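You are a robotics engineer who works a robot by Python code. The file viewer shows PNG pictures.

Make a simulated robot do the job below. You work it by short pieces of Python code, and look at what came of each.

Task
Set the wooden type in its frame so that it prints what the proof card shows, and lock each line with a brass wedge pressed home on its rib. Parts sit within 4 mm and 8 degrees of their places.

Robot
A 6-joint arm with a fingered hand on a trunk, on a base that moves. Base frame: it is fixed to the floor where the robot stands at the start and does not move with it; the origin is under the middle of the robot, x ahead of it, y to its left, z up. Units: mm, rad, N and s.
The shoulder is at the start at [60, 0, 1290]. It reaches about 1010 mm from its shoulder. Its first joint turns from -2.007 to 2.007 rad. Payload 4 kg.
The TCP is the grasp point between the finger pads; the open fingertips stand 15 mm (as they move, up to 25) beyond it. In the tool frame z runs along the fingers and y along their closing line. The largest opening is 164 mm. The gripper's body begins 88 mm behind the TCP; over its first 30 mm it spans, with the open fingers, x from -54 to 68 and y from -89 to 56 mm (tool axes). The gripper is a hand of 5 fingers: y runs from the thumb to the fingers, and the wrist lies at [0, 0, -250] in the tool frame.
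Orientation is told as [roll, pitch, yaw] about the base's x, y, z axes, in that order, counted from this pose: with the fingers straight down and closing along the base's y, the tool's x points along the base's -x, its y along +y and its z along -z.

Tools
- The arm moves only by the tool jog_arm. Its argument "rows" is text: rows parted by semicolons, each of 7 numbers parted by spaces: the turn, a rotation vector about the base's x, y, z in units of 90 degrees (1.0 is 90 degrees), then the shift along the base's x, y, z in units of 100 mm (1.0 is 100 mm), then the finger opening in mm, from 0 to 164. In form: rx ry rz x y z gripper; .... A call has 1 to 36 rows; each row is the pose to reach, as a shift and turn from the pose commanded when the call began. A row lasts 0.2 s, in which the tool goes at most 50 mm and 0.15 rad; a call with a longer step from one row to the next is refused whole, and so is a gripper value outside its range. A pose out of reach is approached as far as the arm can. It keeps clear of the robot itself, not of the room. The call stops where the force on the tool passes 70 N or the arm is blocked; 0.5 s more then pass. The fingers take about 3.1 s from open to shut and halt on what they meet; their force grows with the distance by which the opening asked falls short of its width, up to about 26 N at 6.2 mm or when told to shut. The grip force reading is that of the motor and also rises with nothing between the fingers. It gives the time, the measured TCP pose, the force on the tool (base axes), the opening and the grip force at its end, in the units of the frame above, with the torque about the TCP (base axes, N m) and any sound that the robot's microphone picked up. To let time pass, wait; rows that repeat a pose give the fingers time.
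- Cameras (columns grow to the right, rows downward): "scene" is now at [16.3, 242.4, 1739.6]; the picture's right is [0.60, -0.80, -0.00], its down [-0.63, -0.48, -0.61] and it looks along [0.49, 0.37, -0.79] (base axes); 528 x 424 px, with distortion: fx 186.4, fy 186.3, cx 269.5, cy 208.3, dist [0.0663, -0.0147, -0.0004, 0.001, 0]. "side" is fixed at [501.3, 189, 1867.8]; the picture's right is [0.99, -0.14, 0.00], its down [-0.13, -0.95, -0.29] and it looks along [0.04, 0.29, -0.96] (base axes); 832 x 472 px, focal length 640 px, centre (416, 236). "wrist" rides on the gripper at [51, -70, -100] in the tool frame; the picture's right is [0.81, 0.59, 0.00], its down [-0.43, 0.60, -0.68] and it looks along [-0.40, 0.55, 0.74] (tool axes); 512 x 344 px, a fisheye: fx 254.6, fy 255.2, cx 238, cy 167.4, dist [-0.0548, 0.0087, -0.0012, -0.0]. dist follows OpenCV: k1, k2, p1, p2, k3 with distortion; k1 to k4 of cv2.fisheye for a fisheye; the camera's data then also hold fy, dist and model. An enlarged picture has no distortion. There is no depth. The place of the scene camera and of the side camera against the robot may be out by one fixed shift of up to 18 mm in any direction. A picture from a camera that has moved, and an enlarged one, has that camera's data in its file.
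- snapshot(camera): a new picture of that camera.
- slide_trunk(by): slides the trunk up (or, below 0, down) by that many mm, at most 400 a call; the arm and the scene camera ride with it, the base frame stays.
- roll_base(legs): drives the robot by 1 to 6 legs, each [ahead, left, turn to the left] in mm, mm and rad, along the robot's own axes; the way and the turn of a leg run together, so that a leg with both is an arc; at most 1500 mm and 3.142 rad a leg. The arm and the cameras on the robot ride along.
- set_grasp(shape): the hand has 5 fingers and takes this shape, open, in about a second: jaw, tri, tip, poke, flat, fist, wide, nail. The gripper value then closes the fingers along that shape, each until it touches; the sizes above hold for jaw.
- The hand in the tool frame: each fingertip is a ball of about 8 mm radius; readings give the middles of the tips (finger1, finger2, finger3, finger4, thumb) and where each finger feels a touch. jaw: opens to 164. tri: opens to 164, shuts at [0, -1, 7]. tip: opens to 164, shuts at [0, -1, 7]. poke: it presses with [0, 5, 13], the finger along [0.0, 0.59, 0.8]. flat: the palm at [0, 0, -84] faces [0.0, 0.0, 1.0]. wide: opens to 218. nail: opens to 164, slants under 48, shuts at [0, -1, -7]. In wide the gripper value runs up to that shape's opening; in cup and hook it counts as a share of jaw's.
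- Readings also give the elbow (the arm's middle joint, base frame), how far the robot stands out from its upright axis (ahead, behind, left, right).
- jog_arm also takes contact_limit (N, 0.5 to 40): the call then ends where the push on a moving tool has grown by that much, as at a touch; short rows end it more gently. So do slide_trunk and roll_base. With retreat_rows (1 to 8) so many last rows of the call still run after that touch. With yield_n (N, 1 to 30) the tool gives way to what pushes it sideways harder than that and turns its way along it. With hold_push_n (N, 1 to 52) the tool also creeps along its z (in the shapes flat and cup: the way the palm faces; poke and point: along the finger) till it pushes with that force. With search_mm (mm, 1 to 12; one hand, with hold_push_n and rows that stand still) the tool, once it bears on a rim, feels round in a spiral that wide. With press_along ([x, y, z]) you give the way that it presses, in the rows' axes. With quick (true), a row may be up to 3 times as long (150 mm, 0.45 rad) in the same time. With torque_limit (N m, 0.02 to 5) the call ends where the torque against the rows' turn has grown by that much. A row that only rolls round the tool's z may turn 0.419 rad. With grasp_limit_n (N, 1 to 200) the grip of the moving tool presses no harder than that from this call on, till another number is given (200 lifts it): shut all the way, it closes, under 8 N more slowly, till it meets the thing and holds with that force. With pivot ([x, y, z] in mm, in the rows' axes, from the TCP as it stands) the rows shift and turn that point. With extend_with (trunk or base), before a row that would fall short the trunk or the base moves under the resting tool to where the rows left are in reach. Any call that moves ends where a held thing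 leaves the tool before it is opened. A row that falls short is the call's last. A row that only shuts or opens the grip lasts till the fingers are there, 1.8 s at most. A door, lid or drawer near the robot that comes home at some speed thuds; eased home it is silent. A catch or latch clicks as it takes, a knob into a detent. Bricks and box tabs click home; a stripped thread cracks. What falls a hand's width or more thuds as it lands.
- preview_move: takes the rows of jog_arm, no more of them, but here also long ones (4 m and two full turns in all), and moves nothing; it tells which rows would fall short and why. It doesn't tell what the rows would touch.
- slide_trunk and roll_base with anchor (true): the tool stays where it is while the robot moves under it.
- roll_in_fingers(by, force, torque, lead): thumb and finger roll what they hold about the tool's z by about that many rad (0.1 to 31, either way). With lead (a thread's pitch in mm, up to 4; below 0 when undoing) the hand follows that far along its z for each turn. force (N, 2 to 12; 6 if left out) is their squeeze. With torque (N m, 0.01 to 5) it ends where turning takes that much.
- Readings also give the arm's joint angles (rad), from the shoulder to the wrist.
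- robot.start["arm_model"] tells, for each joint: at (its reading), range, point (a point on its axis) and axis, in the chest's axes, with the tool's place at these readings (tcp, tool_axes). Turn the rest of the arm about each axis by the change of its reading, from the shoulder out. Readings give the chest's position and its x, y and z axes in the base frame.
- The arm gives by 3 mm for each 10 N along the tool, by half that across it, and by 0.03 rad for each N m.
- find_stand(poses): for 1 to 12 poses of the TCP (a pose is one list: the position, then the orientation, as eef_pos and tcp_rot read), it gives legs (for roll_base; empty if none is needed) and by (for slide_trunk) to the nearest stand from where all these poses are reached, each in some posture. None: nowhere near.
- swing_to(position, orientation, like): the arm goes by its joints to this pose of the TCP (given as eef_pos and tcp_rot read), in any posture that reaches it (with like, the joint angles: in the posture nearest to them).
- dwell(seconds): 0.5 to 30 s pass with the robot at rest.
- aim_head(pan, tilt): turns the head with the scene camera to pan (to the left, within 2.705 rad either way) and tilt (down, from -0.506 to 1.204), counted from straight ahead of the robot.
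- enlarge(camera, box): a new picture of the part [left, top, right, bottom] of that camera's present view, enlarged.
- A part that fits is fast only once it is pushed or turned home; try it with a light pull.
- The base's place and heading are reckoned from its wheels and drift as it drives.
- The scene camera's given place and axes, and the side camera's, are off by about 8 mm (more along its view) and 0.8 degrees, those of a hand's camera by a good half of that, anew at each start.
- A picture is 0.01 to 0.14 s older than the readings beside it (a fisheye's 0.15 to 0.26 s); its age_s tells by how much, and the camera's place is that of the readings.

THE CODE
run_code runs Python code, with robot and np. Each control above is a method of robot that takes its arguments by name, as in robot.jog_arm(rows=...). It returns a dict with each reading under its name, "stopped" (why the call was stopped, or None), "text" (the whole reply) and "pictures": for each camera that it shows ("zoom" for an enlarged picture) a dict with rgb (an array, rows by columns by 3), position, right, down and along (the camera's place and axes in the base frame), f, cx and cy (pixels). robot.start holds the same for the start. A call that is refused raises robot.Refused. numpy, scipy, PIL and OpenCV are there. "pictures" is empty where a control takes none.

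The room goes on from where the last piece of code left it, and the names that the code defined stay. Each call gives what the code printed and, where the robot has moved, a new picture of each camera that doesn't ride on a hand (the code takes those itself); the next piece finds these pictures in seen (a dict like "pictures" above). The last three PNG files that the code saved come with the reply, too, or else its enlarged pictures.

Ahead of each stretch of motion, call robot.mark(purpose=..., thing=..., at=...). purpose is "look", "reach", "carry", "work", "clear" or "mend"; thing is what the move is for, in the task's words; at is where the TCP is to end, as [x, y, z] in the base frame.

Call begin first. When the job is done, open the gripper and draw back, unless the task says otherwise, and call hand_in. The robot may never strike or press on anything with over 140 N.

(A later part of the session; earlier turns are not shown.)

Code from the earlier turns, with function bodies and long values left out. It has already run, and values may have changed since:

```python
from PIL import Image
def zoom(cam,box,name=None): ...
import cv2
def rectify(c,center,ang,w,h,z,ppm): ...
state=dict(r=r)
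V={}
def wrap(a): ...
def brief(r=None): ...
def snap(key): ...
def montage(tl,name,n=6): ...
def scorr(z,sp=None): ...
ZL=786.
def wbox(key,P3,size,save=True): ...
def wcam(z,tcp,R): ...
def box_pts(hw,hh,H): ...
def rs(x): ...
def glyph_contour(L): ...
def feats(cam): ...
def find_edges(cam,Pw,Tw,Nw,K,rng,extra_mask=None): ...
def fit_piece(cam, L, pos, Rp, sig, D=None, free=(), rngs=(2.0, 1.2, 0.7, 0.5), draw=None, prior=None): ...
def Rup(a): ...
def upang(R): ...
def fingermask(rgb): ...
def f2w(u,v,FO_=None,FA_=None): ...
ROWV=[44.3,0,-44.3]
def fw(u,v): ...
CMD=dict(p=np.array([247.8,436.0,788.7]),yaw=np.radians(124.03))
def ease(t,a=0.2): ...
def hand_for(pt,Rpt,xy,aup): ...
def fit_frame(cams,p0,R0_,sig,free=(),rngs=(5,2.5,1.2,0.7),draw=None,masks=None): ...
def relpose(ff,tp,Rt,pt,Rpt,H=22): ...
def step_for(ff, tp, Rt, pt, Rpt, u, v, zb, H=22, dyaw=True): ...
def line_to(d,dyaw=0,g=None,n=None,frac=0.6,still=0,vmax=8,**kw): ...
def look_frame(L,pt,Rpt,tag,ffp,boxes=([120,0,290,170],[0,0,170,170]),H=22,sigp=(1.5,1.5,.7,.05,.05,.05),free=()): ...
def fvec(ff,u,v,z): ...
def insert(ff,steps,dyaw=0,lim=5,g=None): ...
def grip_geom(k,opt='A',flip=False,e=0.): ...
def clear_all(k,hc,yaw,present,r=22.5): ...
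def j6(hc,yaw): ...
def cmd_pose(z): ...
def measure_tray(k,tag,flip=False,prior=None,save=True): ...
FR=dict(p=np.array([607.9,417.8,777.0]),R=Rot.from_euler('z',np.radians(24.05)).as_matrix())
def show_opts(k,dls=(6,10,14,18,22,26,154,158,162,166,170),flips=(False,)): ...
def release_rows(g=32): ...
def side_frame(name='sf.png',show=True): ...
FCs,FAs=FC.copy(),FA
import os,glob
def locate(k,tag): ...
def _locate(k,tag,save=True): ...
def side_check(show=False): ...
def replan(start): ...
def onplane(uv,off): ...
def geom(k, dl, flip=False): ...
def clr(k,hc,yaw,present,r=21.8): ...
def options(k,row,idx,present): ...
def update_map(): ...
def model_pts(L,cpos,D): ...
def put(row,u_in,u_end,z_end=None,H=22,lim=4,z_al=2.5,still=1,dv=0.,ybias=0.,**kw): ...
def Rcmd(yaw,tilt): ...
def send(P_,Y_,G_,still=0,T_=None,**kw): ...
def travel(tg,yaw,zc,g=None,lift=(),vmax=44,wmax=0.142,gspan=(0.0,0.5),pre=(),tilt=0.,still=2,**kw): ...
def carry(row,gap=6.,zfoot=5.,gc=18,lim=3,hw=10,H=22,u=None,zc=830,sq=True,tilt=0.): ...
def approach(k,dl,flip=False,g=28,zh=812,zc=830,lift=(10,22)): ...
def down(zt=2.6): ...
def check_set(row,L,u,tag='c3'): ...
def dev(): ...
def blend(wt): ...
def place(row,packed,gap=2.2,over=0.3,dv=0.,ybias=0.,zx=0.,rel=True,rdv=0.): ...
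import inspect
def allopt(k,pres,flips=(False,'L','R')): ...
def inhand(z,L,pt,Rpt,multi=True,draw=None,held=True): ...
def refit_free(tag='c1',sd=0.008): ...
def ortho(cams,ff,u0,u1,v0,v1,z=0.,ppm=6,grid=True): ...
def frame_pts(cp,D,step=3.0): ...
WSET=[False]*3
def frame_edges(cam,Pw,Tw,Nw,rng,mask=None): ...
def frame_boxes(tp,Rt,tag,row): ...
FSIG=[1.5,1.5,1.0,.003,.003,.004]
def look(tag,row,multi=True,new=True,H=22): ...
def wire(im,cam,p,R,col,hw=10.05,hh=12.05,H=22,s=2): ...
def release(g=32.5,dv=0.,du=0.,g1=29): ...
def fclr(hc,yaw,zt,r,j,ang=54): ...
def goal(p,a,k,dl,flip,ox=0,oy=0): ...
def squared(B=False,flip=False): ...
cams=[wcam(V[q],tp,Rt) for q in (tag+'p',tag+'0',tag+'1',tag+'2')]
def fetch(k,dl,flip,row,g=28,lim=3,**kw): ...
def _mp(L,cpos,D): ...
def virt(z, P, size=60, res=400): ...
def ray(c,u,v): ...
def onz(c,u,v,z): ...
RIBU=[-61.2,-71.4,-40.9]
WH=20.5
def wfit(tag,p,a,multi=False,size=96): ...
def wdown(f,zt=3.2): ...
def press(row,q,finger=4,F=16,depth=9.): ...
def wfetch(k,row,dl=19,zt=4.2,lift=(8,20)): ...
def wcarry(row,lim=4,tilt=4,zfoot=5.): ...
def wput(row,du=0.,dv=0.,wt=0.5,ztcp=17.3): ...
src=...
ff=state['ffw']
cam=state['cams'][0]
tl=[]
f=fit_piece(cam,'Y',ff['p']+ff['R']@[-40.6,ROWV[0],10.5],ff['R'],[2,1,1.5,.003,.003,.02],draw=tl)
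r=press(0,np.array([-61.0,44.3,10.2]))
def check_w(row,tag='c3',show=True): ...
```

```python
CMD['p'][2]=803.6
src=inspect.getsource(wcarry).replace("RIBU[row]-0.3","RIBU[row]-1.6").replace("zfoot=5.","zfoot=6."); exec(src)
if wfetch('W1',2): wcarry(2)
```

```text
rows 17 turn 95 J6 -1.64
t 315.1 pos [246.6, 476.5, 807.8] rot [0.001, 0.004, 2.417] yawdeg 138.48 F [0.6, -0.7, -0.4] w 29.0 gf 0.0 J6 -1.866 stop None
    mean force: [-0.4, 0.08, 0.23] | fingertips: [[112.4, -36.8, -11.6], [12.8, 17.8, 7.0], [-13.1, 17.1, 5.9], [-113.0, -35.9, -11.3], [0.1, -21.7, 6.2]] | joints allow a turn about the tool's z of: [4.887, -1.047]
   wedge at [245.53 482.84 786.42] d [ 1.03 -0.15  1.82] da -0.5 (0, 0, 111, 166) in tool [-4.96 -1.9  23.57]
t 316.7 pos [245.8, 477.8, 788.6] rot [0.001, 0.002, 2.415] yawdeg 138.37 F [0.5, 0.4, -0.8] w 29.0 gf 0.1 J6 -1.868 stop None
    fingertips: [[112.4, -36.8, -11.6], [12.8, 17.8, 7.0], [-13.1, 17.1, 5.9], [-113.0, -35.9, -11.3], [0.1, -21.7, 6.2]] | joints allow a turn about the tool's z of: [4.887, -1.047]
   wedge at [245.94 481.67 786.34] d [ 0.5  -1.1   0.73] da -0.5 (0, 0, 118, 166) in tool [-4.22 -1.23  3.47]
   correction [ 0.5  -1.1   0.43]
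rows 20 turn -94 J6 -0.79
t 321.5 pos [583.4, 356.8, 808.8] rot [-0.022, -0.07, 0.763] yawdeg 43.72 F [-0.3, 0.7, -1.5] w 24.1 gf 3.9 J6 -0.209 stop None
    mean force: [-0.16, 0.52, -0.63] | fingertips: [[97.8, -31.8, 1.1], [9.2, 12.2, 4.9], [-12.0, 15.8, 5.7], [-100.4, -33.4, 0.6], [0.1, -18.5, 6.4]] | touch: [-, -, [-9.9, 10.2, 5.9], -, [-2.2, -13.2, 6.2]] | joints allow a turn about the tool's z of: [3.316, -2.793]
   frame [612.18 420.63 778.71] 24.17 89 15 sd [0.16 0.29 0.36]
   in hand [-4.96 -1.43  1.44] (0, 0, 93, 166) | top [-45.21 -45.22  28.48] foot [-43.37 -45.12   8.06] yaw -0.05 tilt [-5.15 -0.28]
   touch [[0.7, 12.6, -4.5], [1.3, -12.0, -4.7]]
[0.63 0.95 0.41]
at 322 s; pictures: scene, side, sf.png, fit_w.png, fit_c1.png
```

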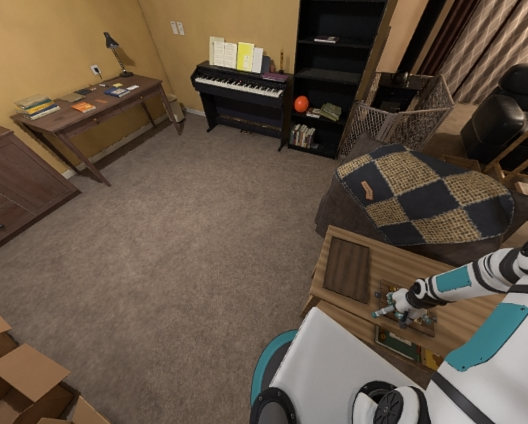

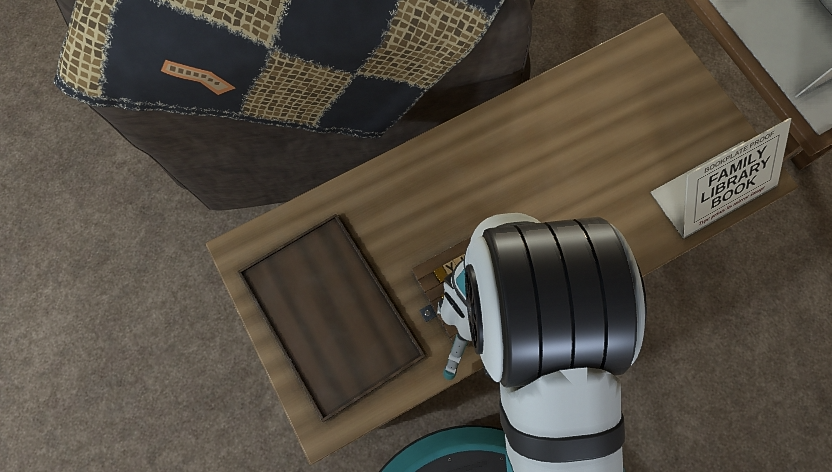

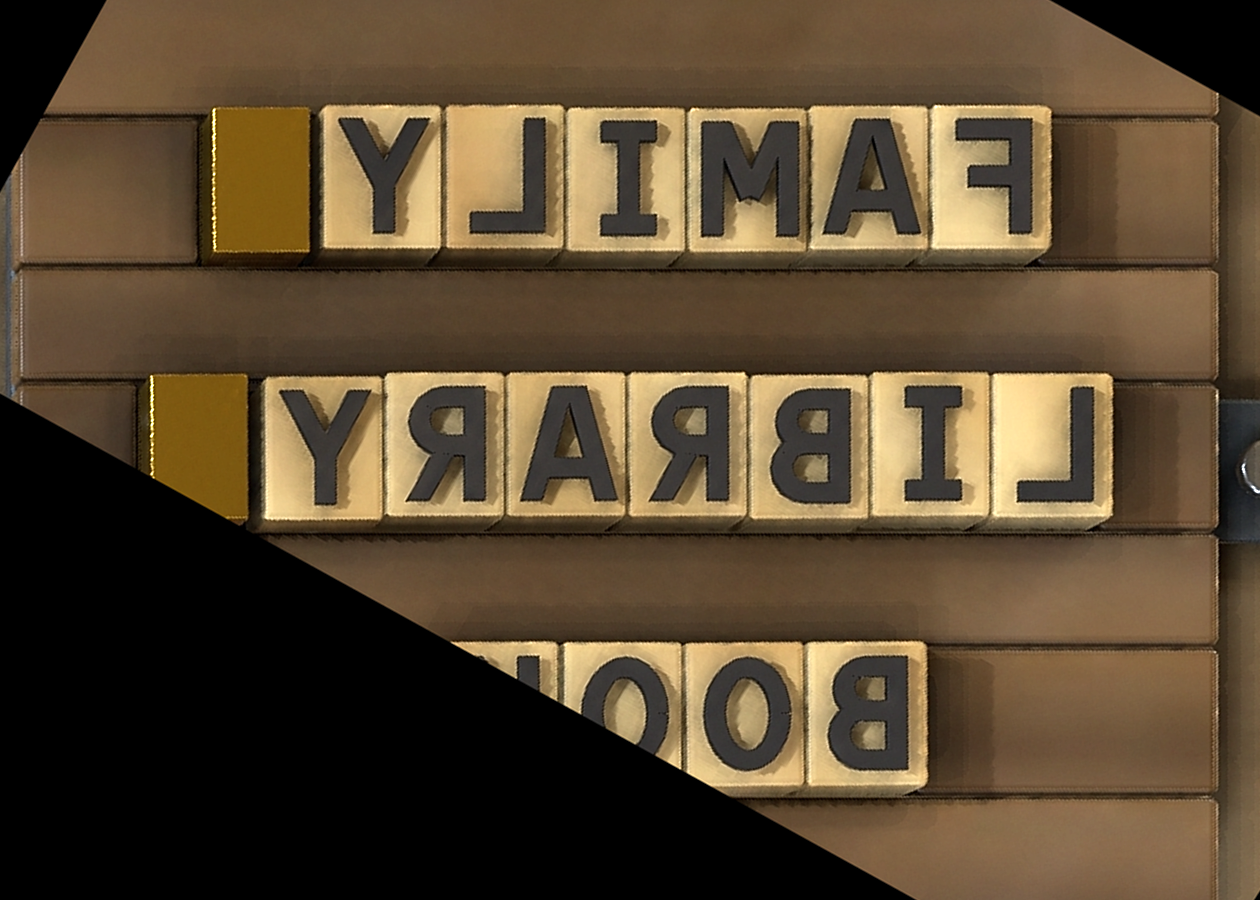

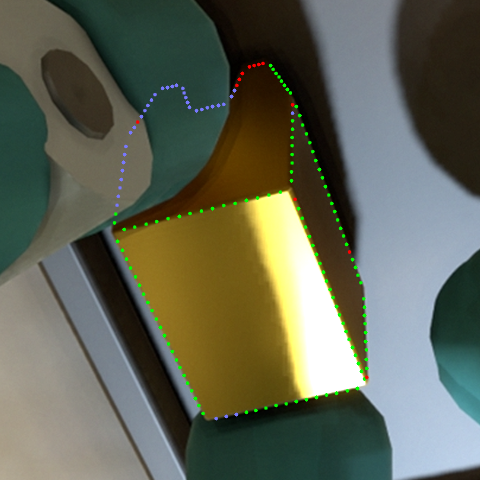

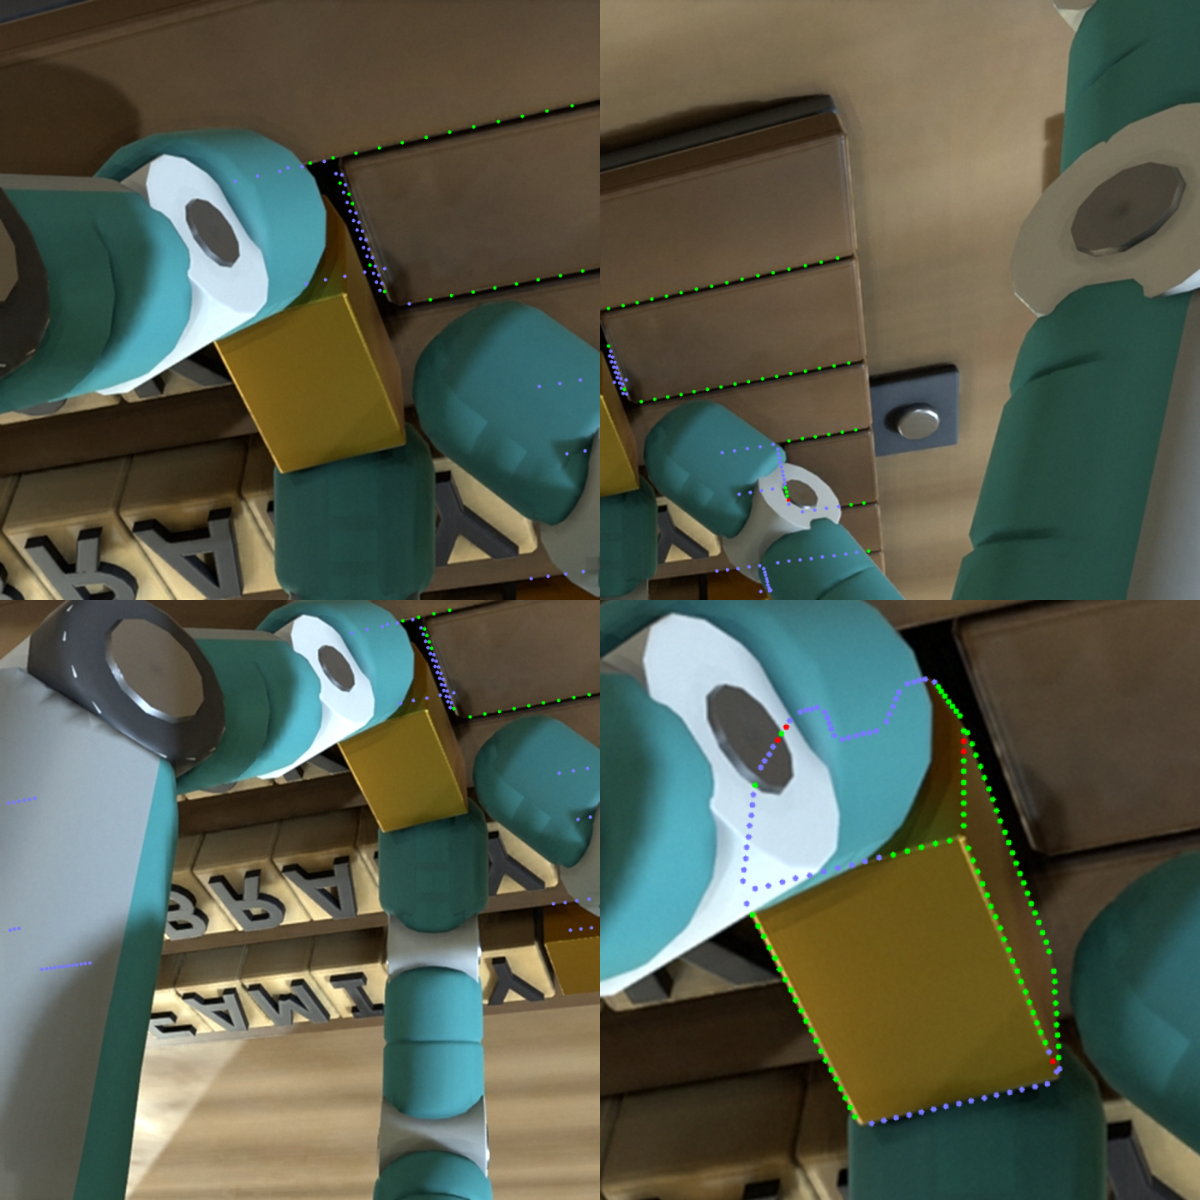

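```python
blend(0.5); d,dyw=step_for(*[state[k] for k in ('ff','tp','Rt','pt','Rpt')],RIBU[2]-0.4,ROWV[2],2.2,WH)
brief(line_to(d,dyw,n=2,frac=0.8,still=2,contact_limit=3)); look('c1',2,multi=False,H=WH); os.remove('c1.png'); print(dev())
if np.linalg.norm(dev()[:2])<2.5 and state['inl'][2]>65:
    r=wput(2,du=-0.3,wt=0.85,ztcp=17.0)
```

```text
t 322.5 pos [584.3, 357.4, 801.3] rot [-0.024, -0.069, 0.765] yawdeg 43.83 F [0.3, 0.2, -1.3] w 24.1 gf 4.2 J6 -0.197 stop None
    mean force: [-0.11, 0.27, -0.73] | fingertips: [[97.8, -31.8, 1.1], [9.7, 12.8, 5.6], [-12.0, 15.8, 5.7], [-100.4, -33.4, 0.6], [0.1, -18.5, 6.4]] | touch: [-, -, [-9.5, 10.2, 5.4], -, [-1.4, -13.3, 5.6]] | joints allow a turn about the tool's z of: [3.316, -2.793]
   frame [611.48 420.   778.77] 24.16 76 14 sd [0.19 0.31 0.4 ]
   in hand [-4.85 -1.53  1.26] (0, 0, 94, 166) | top [-42.65 -44.73  22.48] foot [-40.81 -44.63   2.06] yaw 0.2 tilt [-5.15 -0.26]
   touch [[0.4, 12.6, -4.2], [0.6, -12.3, -4.3]]
[-0.28  0.67  0.47]
t 324.1 pos [584.8, 360.1, 794.2] rot [-0.025, -0.07, 0.764] yawdeg 43.77 F [0.9, -2.6, 1.0] w 24.1 gf 3.4 J6 -0.183 stop None
    mean force: [0.11, -1.82, 0.17] | fingertips: [[97.8, -31.8, 1.1], [9.7, 12.8, 5.6], [-11.0, 15.9, 6.5], [-100.4, -33.4, 0.6], [0.1, -18.5, 6.4]] | touch: [-, -, [-12.3, 15.3, 4.9], -, [-2.1, -12.7, 5.8]] | joints allow a turn about the tool's z of: [3.316, -2.793]
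   force in frame axes [-0.24 -2.74  1.  ]
   frame [609.94 418.75 778.69] 24.21 73 13 sd [0.2  0.32 0.41]
   in hand [-5.53 -0.42  1.44] (0, 0, 76, 166) | top [-40.84 -42.65  15.69] foot [-39.24 -42.72  -4.75] yaw 0.04 tilt [-4.47  0.19]
   touch [[1.1, 17.1, -3.4], [0.9, -12.7, -4.4]]
   deviation [-2.18  0.15  0.39]
at 324 s; pictures: scene, side, fit_c1.png, fit_c2.png
```

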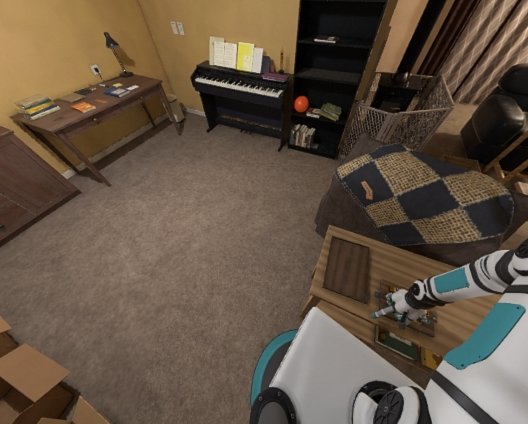

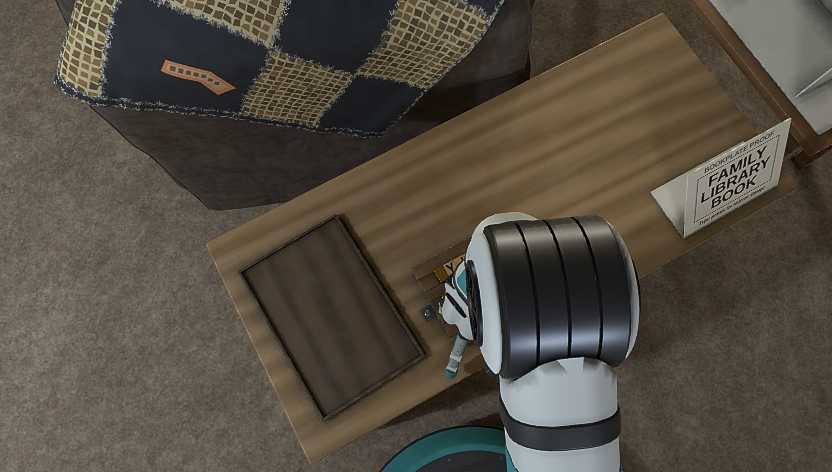

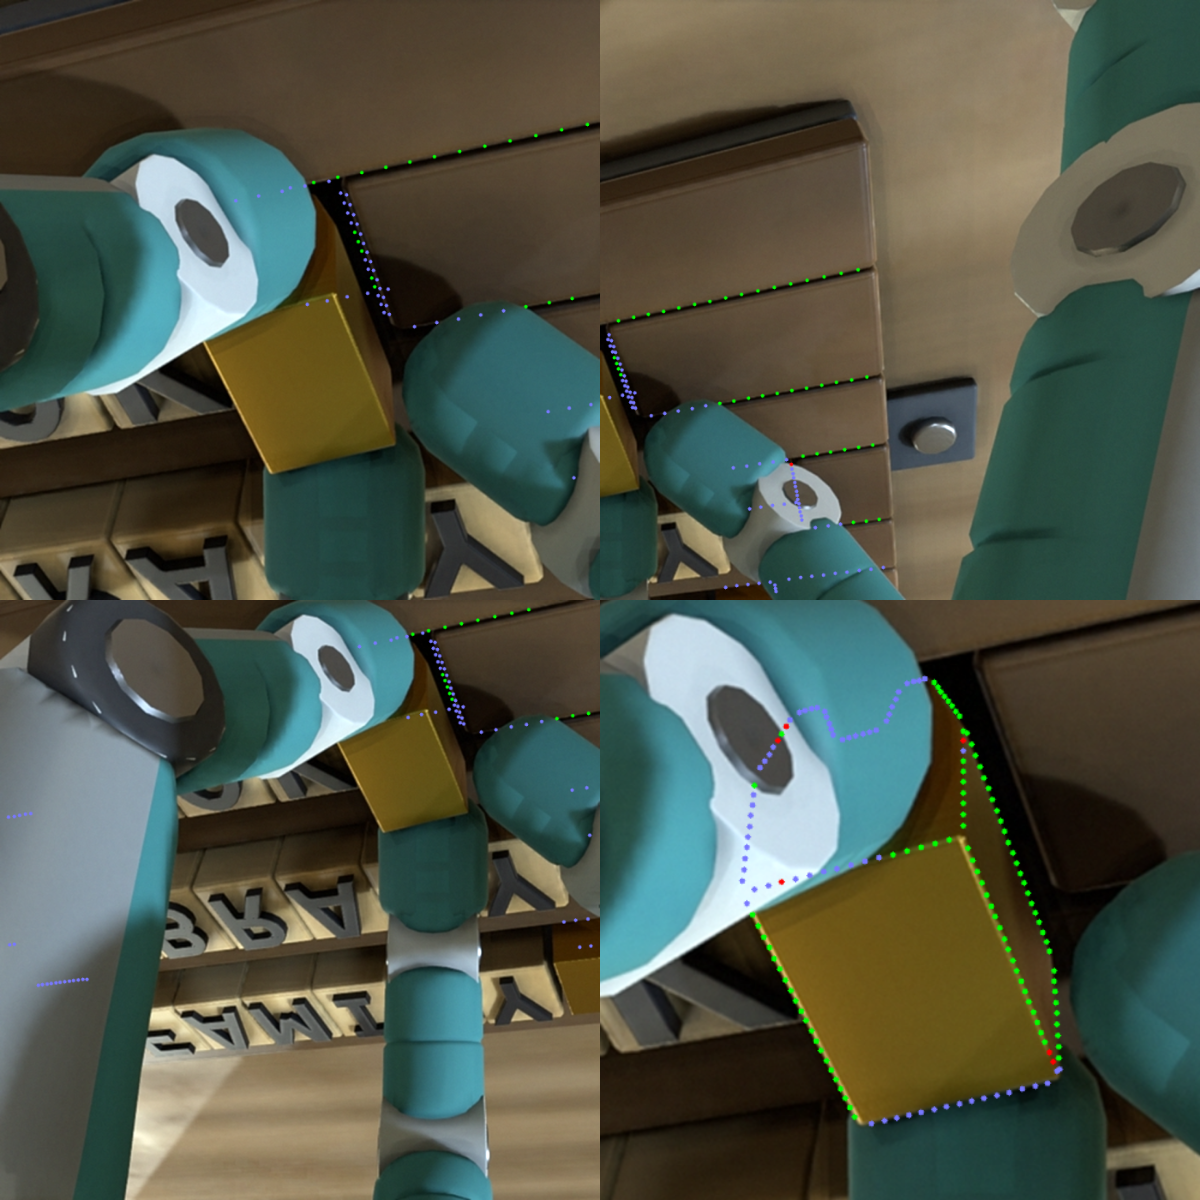

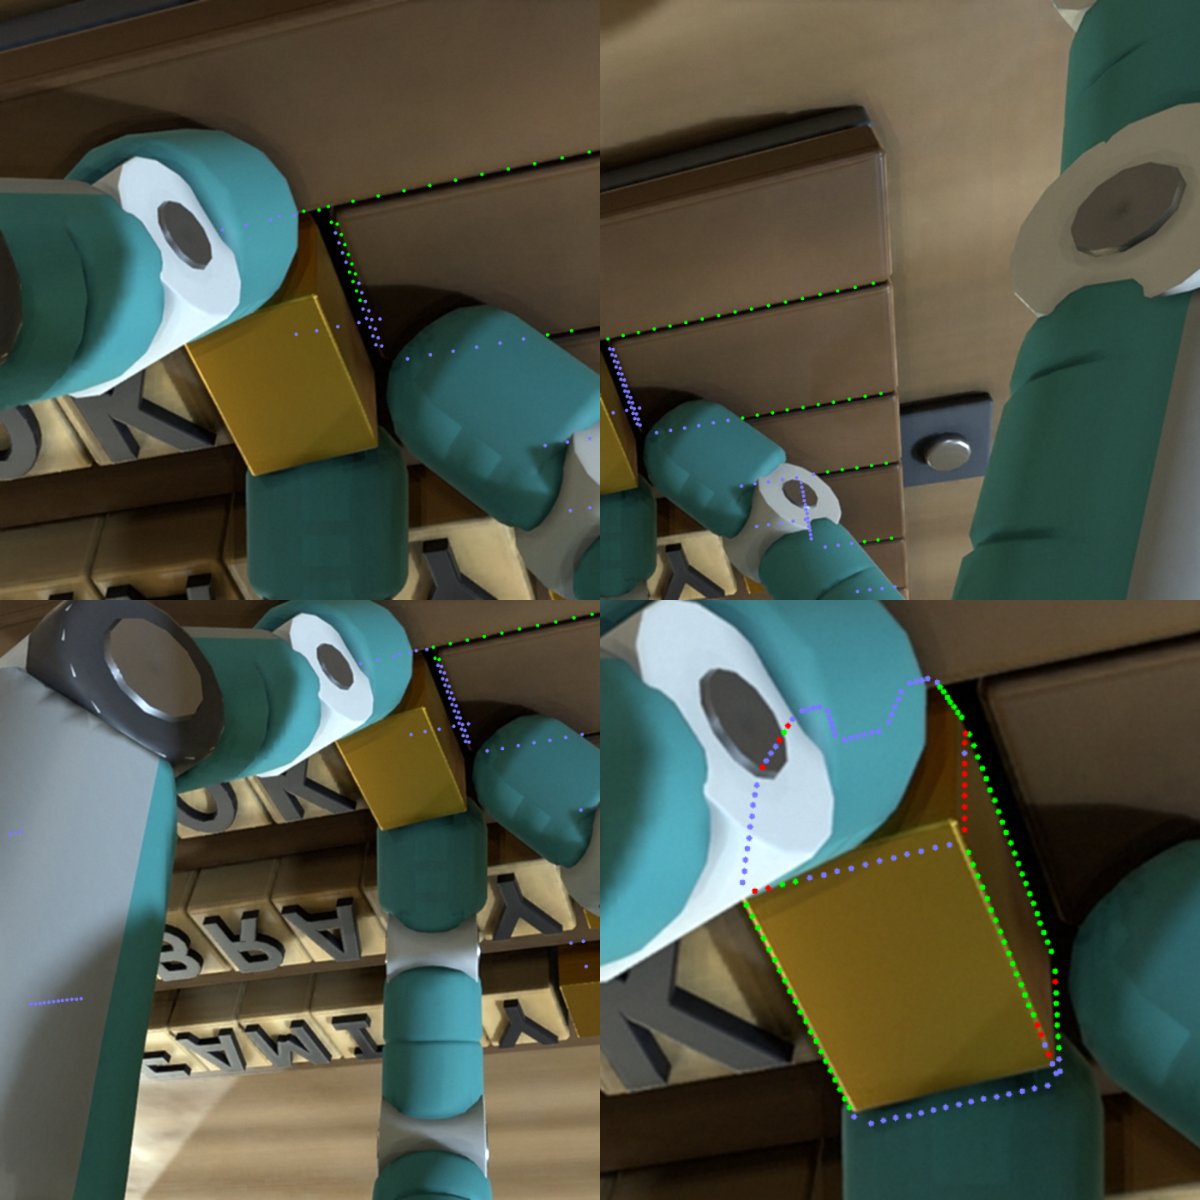

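```python
state['r']['touch']=None; state['pt']=np.array([-4.85,-1.53,1.26]); look('c2',2,multi=False,new=False,H=WH); print(dev())
ims=[]
for tag in ('c1','c2'):
    if tag=='c2': ff=state['ff']; cams=state['cams']
    else: continue
    im=ortho(cams,ff,-105,-15,-85,-5,ppm=10); ims.append(np.clip(im.astype(float)**0.75*5,0,255).astype(np.uint8))
Image.fromarray(np.hstack(ims)).save('t.png')
```

```text
frame [609.93 418.75 778.69] 24.21 73 12 sd [0.2  0.32 0.41]
   in hand [-5.05 -1.57  1.3 ] (0, 0, 86, 166) | top [-40.9  -43.9   15.84] foot [-39.23 -43.92  -4.6 ] yaw 0.5 tilt [-4.66  0.06]
[-2.2   0.15  0.39]
at 324 s; pictures: fit_c2.png, t.png
```

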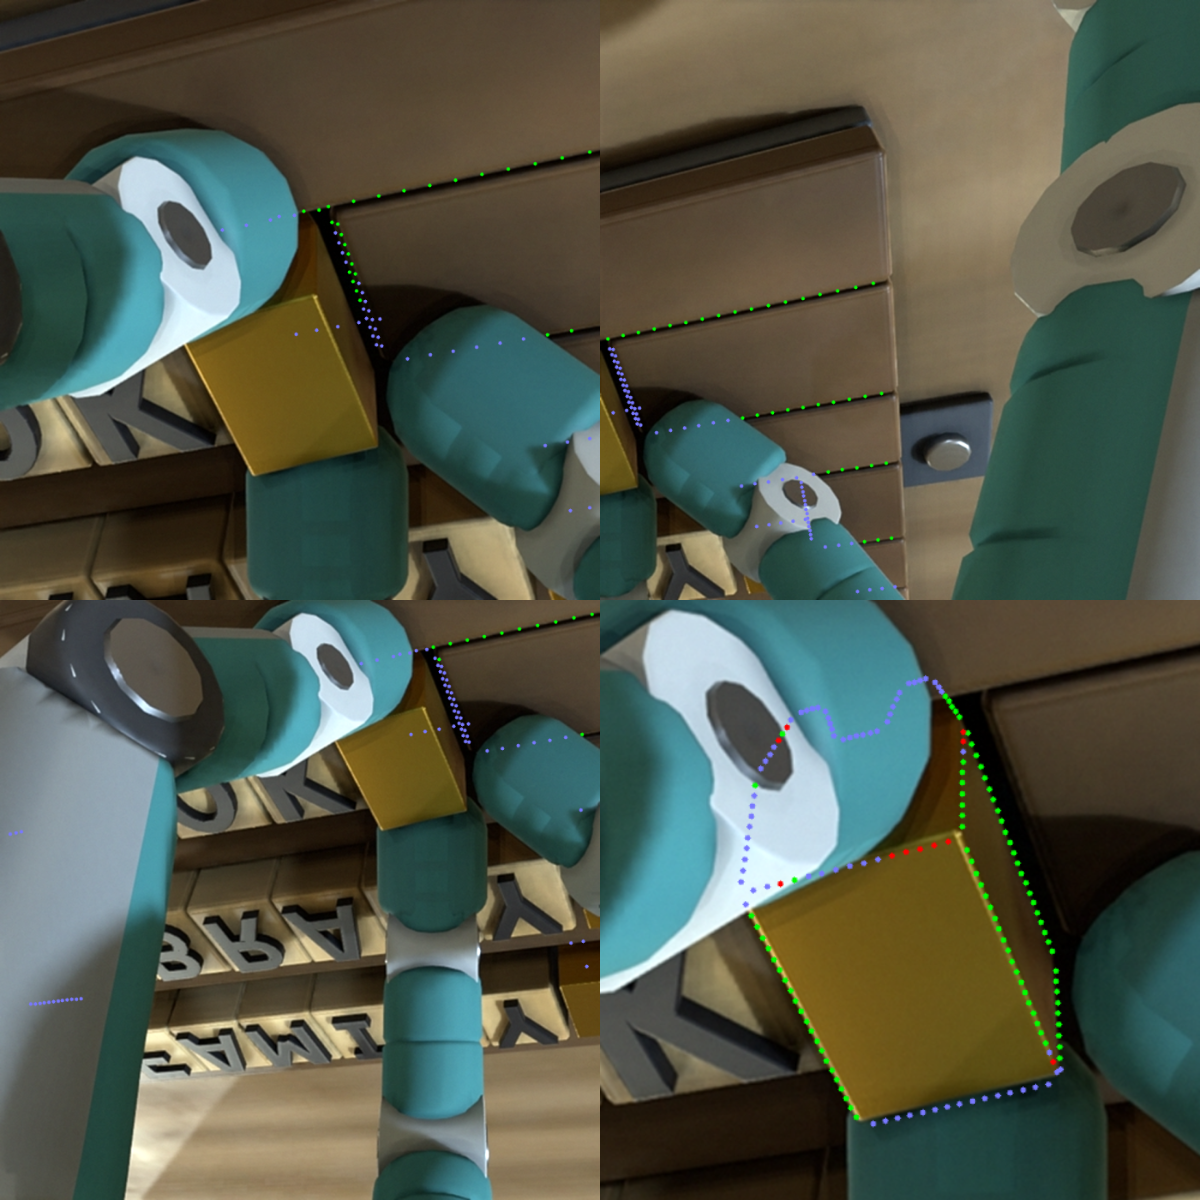

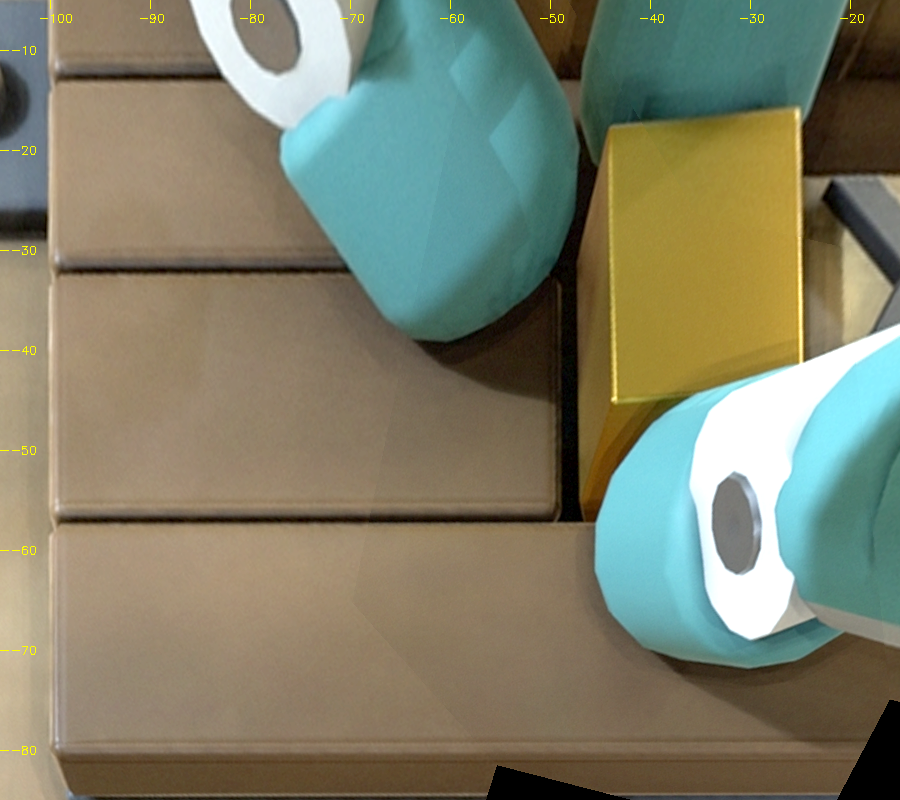

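```python
ff=state['ff']; p0=CMD['p'].copy(); du=RIBU[2]-0.2-state['bot'][0]
r=send([p0+fvec(ff,du*0.6,-0.3,0),p0+fvec(ff,du,-0.4,0)],[CMD['yaw']]*2,[18]*2,contact_limit=3,still=2); brief(r)
tc=state['r']['touch']; state['r']['touch']=None; look('c2',2,multi=False,H=WH); os.remove('c2.png'); print(dev())
if abs(state['bot'][0]-RIBU[2])<0.8 and state['bot'][2]<-3.5:
    WSET[2]=True; print(release(dv=-0.9)); q=check_w(2)
```

```text
t 325.7 pos [583.0, 358.1, 795.3] rot [-0.023, -0.07, 0.764] yawdeg 43.77 F [0.4, -0.8, 0.5] w 24.0 gf 3.9 J6 -0.154 stop None
    mean force: [0.35, -0.05, -0.43] | fingertips: [[97.8, -31.8, 1.1], [8.5, 13.4, 5.2], [-12.5, 15.9, 6.0], [-100.4, -33.4, 0.6], [0.1, -18.5, 6.4]] | touch: [-, -, [-11.3, 13.6, 6.6], -, [-0.5, -15.4, 9.3]] | joints allow a turn about the tool's z of: [3.316, -2.793]
   frame [609.76 418.64 778.84] 24.1 69 15 sd [0.21 0.33 0.43]
   in hand [-5.05 -1.17  0.74] (0, 0, 80, 166) | top [-42.68 -43.98  16.19] foot [-40.24 -43.98  -4.16] yaw -0.3 tilt [-6.84  0.01]
[-2.39  0.12  0.54]
t 327.2 pos [582.6, 356.4, 799.2] rot [-0.025, -0.071, 0.766] yawdeg 43.89 F [-0.1, 0.1, -0.1] w 32.5 gf 0.0 J6 -0.173 stop None
    fingertips: [[103.9, -34.3, -2.7], [12.7, 16.9, 5.6], [-15.2, 18.9, 6.6], [-102.0, -32.8, -2.3], [-0.2, -24.3, 5.8]] | joints allow a turn about the tool's z of: [3.316, -2.793]
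   free: True
True
   wedge [-41.22 -44.25  10.44] yaw 0.2 tilt [-2.15  0.33] (0, 0, 86, 166) frame dev [0.   0.27 1.28]
at 327 s; pictures: scene, side, fit_c2.png, fit_c3.png
```

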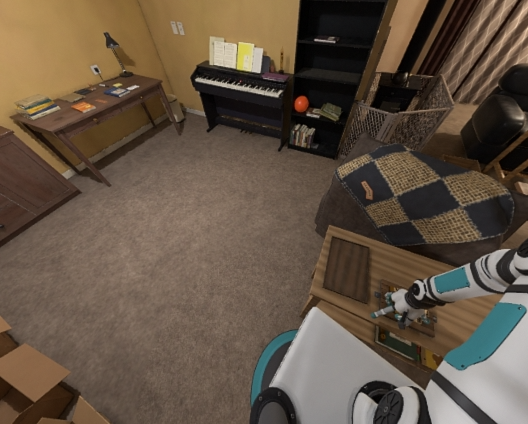

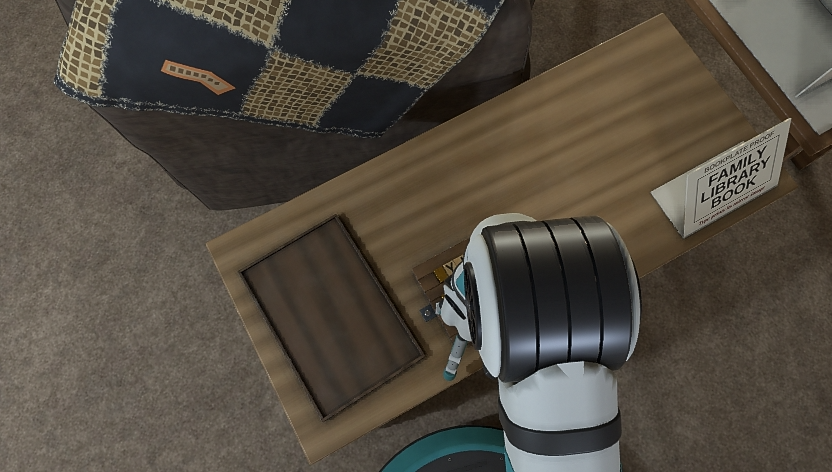

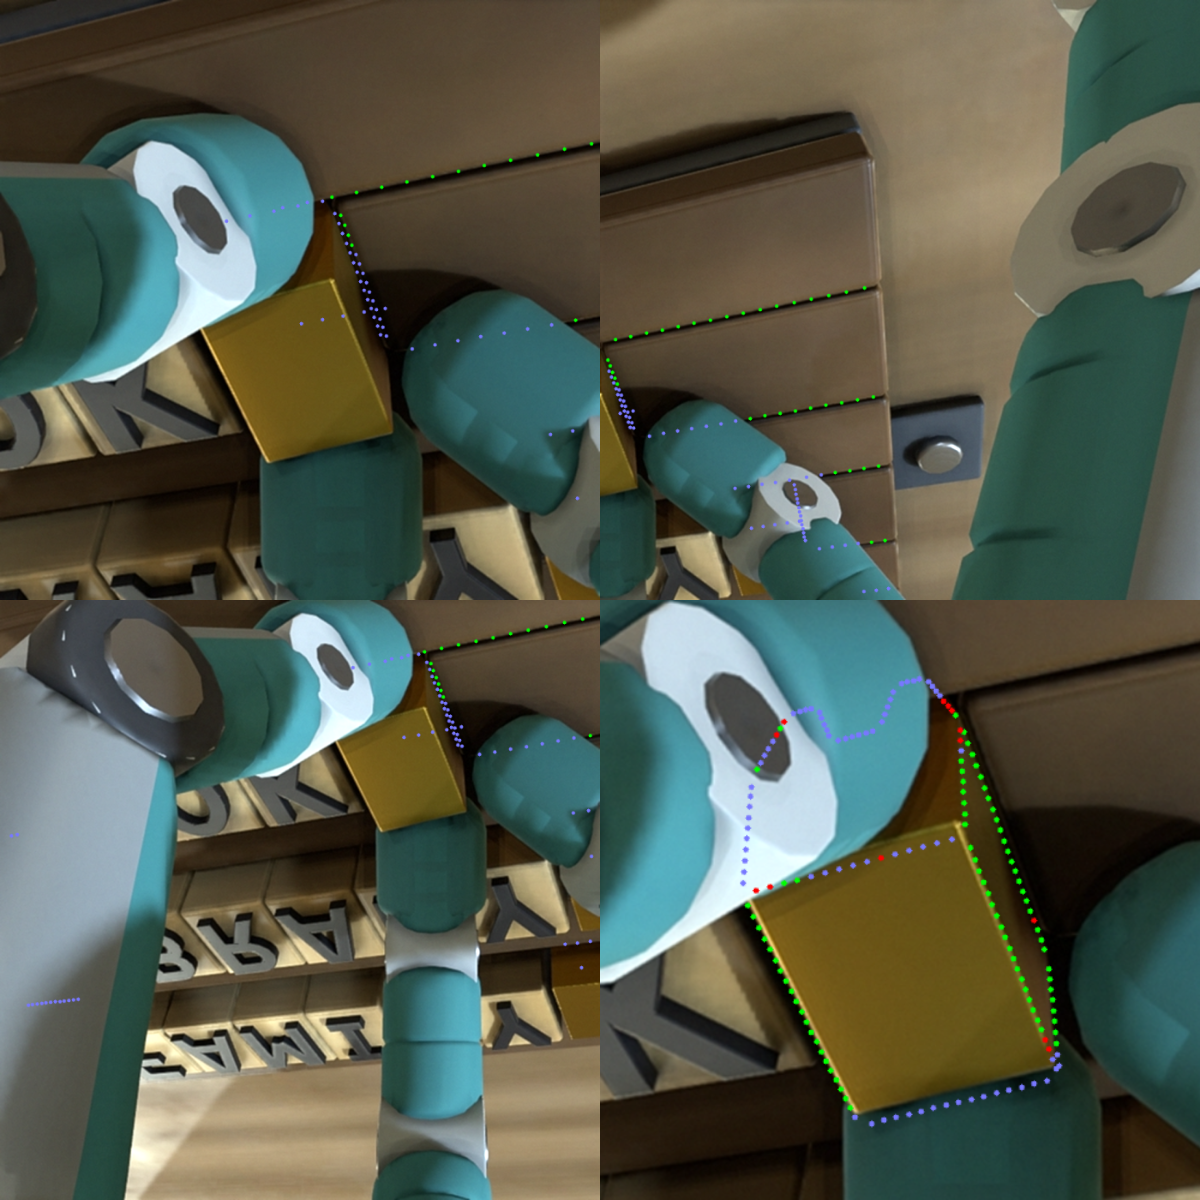

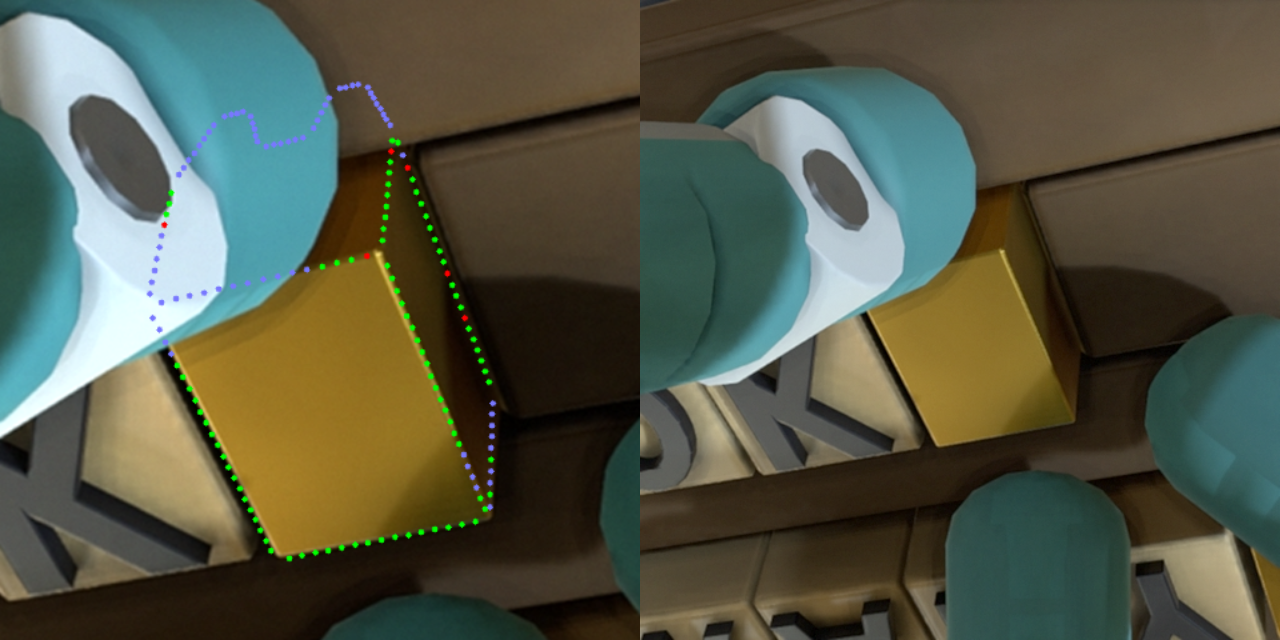

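```python
r=press(2,np.array([-41.4,-44.3,10.4]),finger=2)
if r['stopped']: CMD['p']=np.array([*state['pc'][:2],r['eef_pos'][2]-0.3*max(r['force'][2],0)])
print(r.get('heard'), CMD)
q2=check_w(2,'c4')
```

```text
t 330.1 pos [593.2, 340.1, 802.7] rot [-0.014, -0.07, 0.76] yawdeg 43.54 F [-0.3, 1.4, 15.1] w 33.1 gf 0.1 J6 0.045 stop None
    fingertips: [[112.3, -36.7, -11.2], [14.6, 20.2, 7.4], [-11.9, 17.0, 5.1], [-109.1, -35.2, -9.2], [-0.2, -24.3, 5.8]] | touch: [-, -, [-6.7, 17.5, 12.6], -, -] | joints allow a turn about the tool's z of: [3.142, -3.142] | heard: snap
   contact at [595.22 337.98 804.99] cmd [595.22 337.98 796.99]
snap {'p': array([595.22, 337.98, 796.99]), 'yaw': np.float64(0.7596818760870838), 'tilt': np.float64(0.06981317007977318)}
   wedge [-41.02 -44.54  10.34] yaw -0.2 tilt [ 2.75 -0.85] (0, 0, 58, 166) frame dev [0.   0.21 0.08]
at 330 s; pictures: scene, side, fit_c4.png
```

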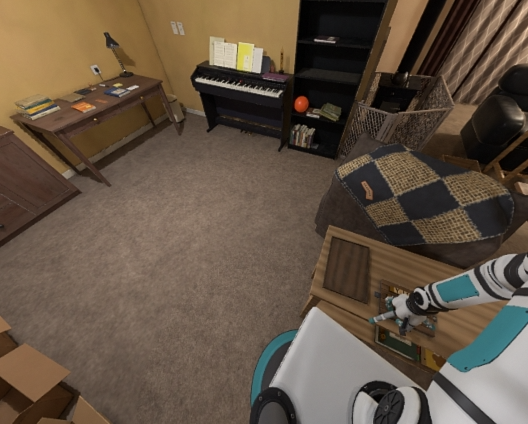

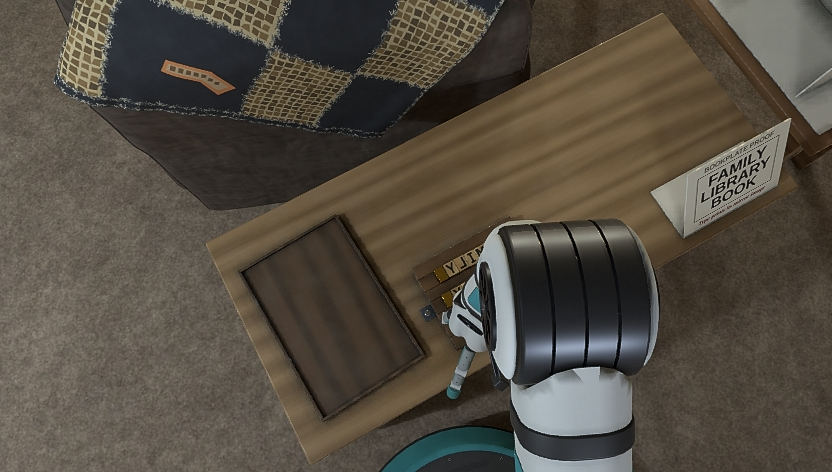

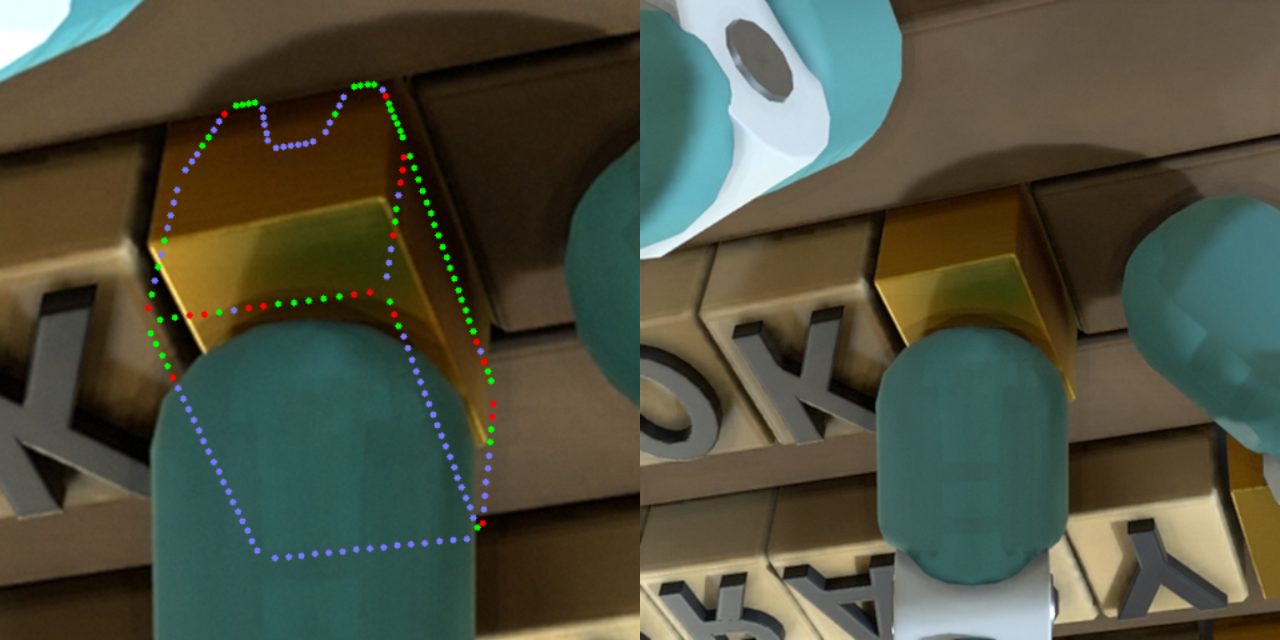

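```python
tg=np.array([345.,300.,920.]); robot.mark(purpose='clear',thing='the locked frame of type',at=tg.tolist())
r=travel(tg,CMD['yaw']+0.25,920,g=110,lift=(8,22,48),gspan=(0.02,0.5),still=1); brief(r)
cam=side_frame(show=False); z2=scorr(zoom('side',[410,210,570,360]))
im=rectify(z2,f2w(0,0,FCs,FAs),FAs,215,175,ZL,6); im=np.clip(im*1.6,0,255).astype(np.uint8); Image.fromarray(im).save('final.png')
card=zoom('side',[640,110,800,245]); Image.fromarray(np.hstack([cv2.resize(im[:,::-1],(580,472)),card['rgb']])).save('print.png')
```

```text
rows 35 turn 14 J6 0.4
t 337.6 pos [343.1, 298.4, 918.0] rot [-0.001, 0.002, 1.006] yawdeg 57.64 F [-0.5, -0.7, -0.2] w 109.1 gf 0.1 J6 -0.442 stop None
    fingertips: [[112.3, -36.7, -11.2], [36.9, 50.3, 7.3], [-36.9, 49.8, 7.5], [-109.8, -34.9, -7.5], [-0.1, -63.2, 6.7]] | joints allow a turn about the tool's z of: [3.491, -2.443]
at 338 s; pictures: scene, side, final.png, print.png
```

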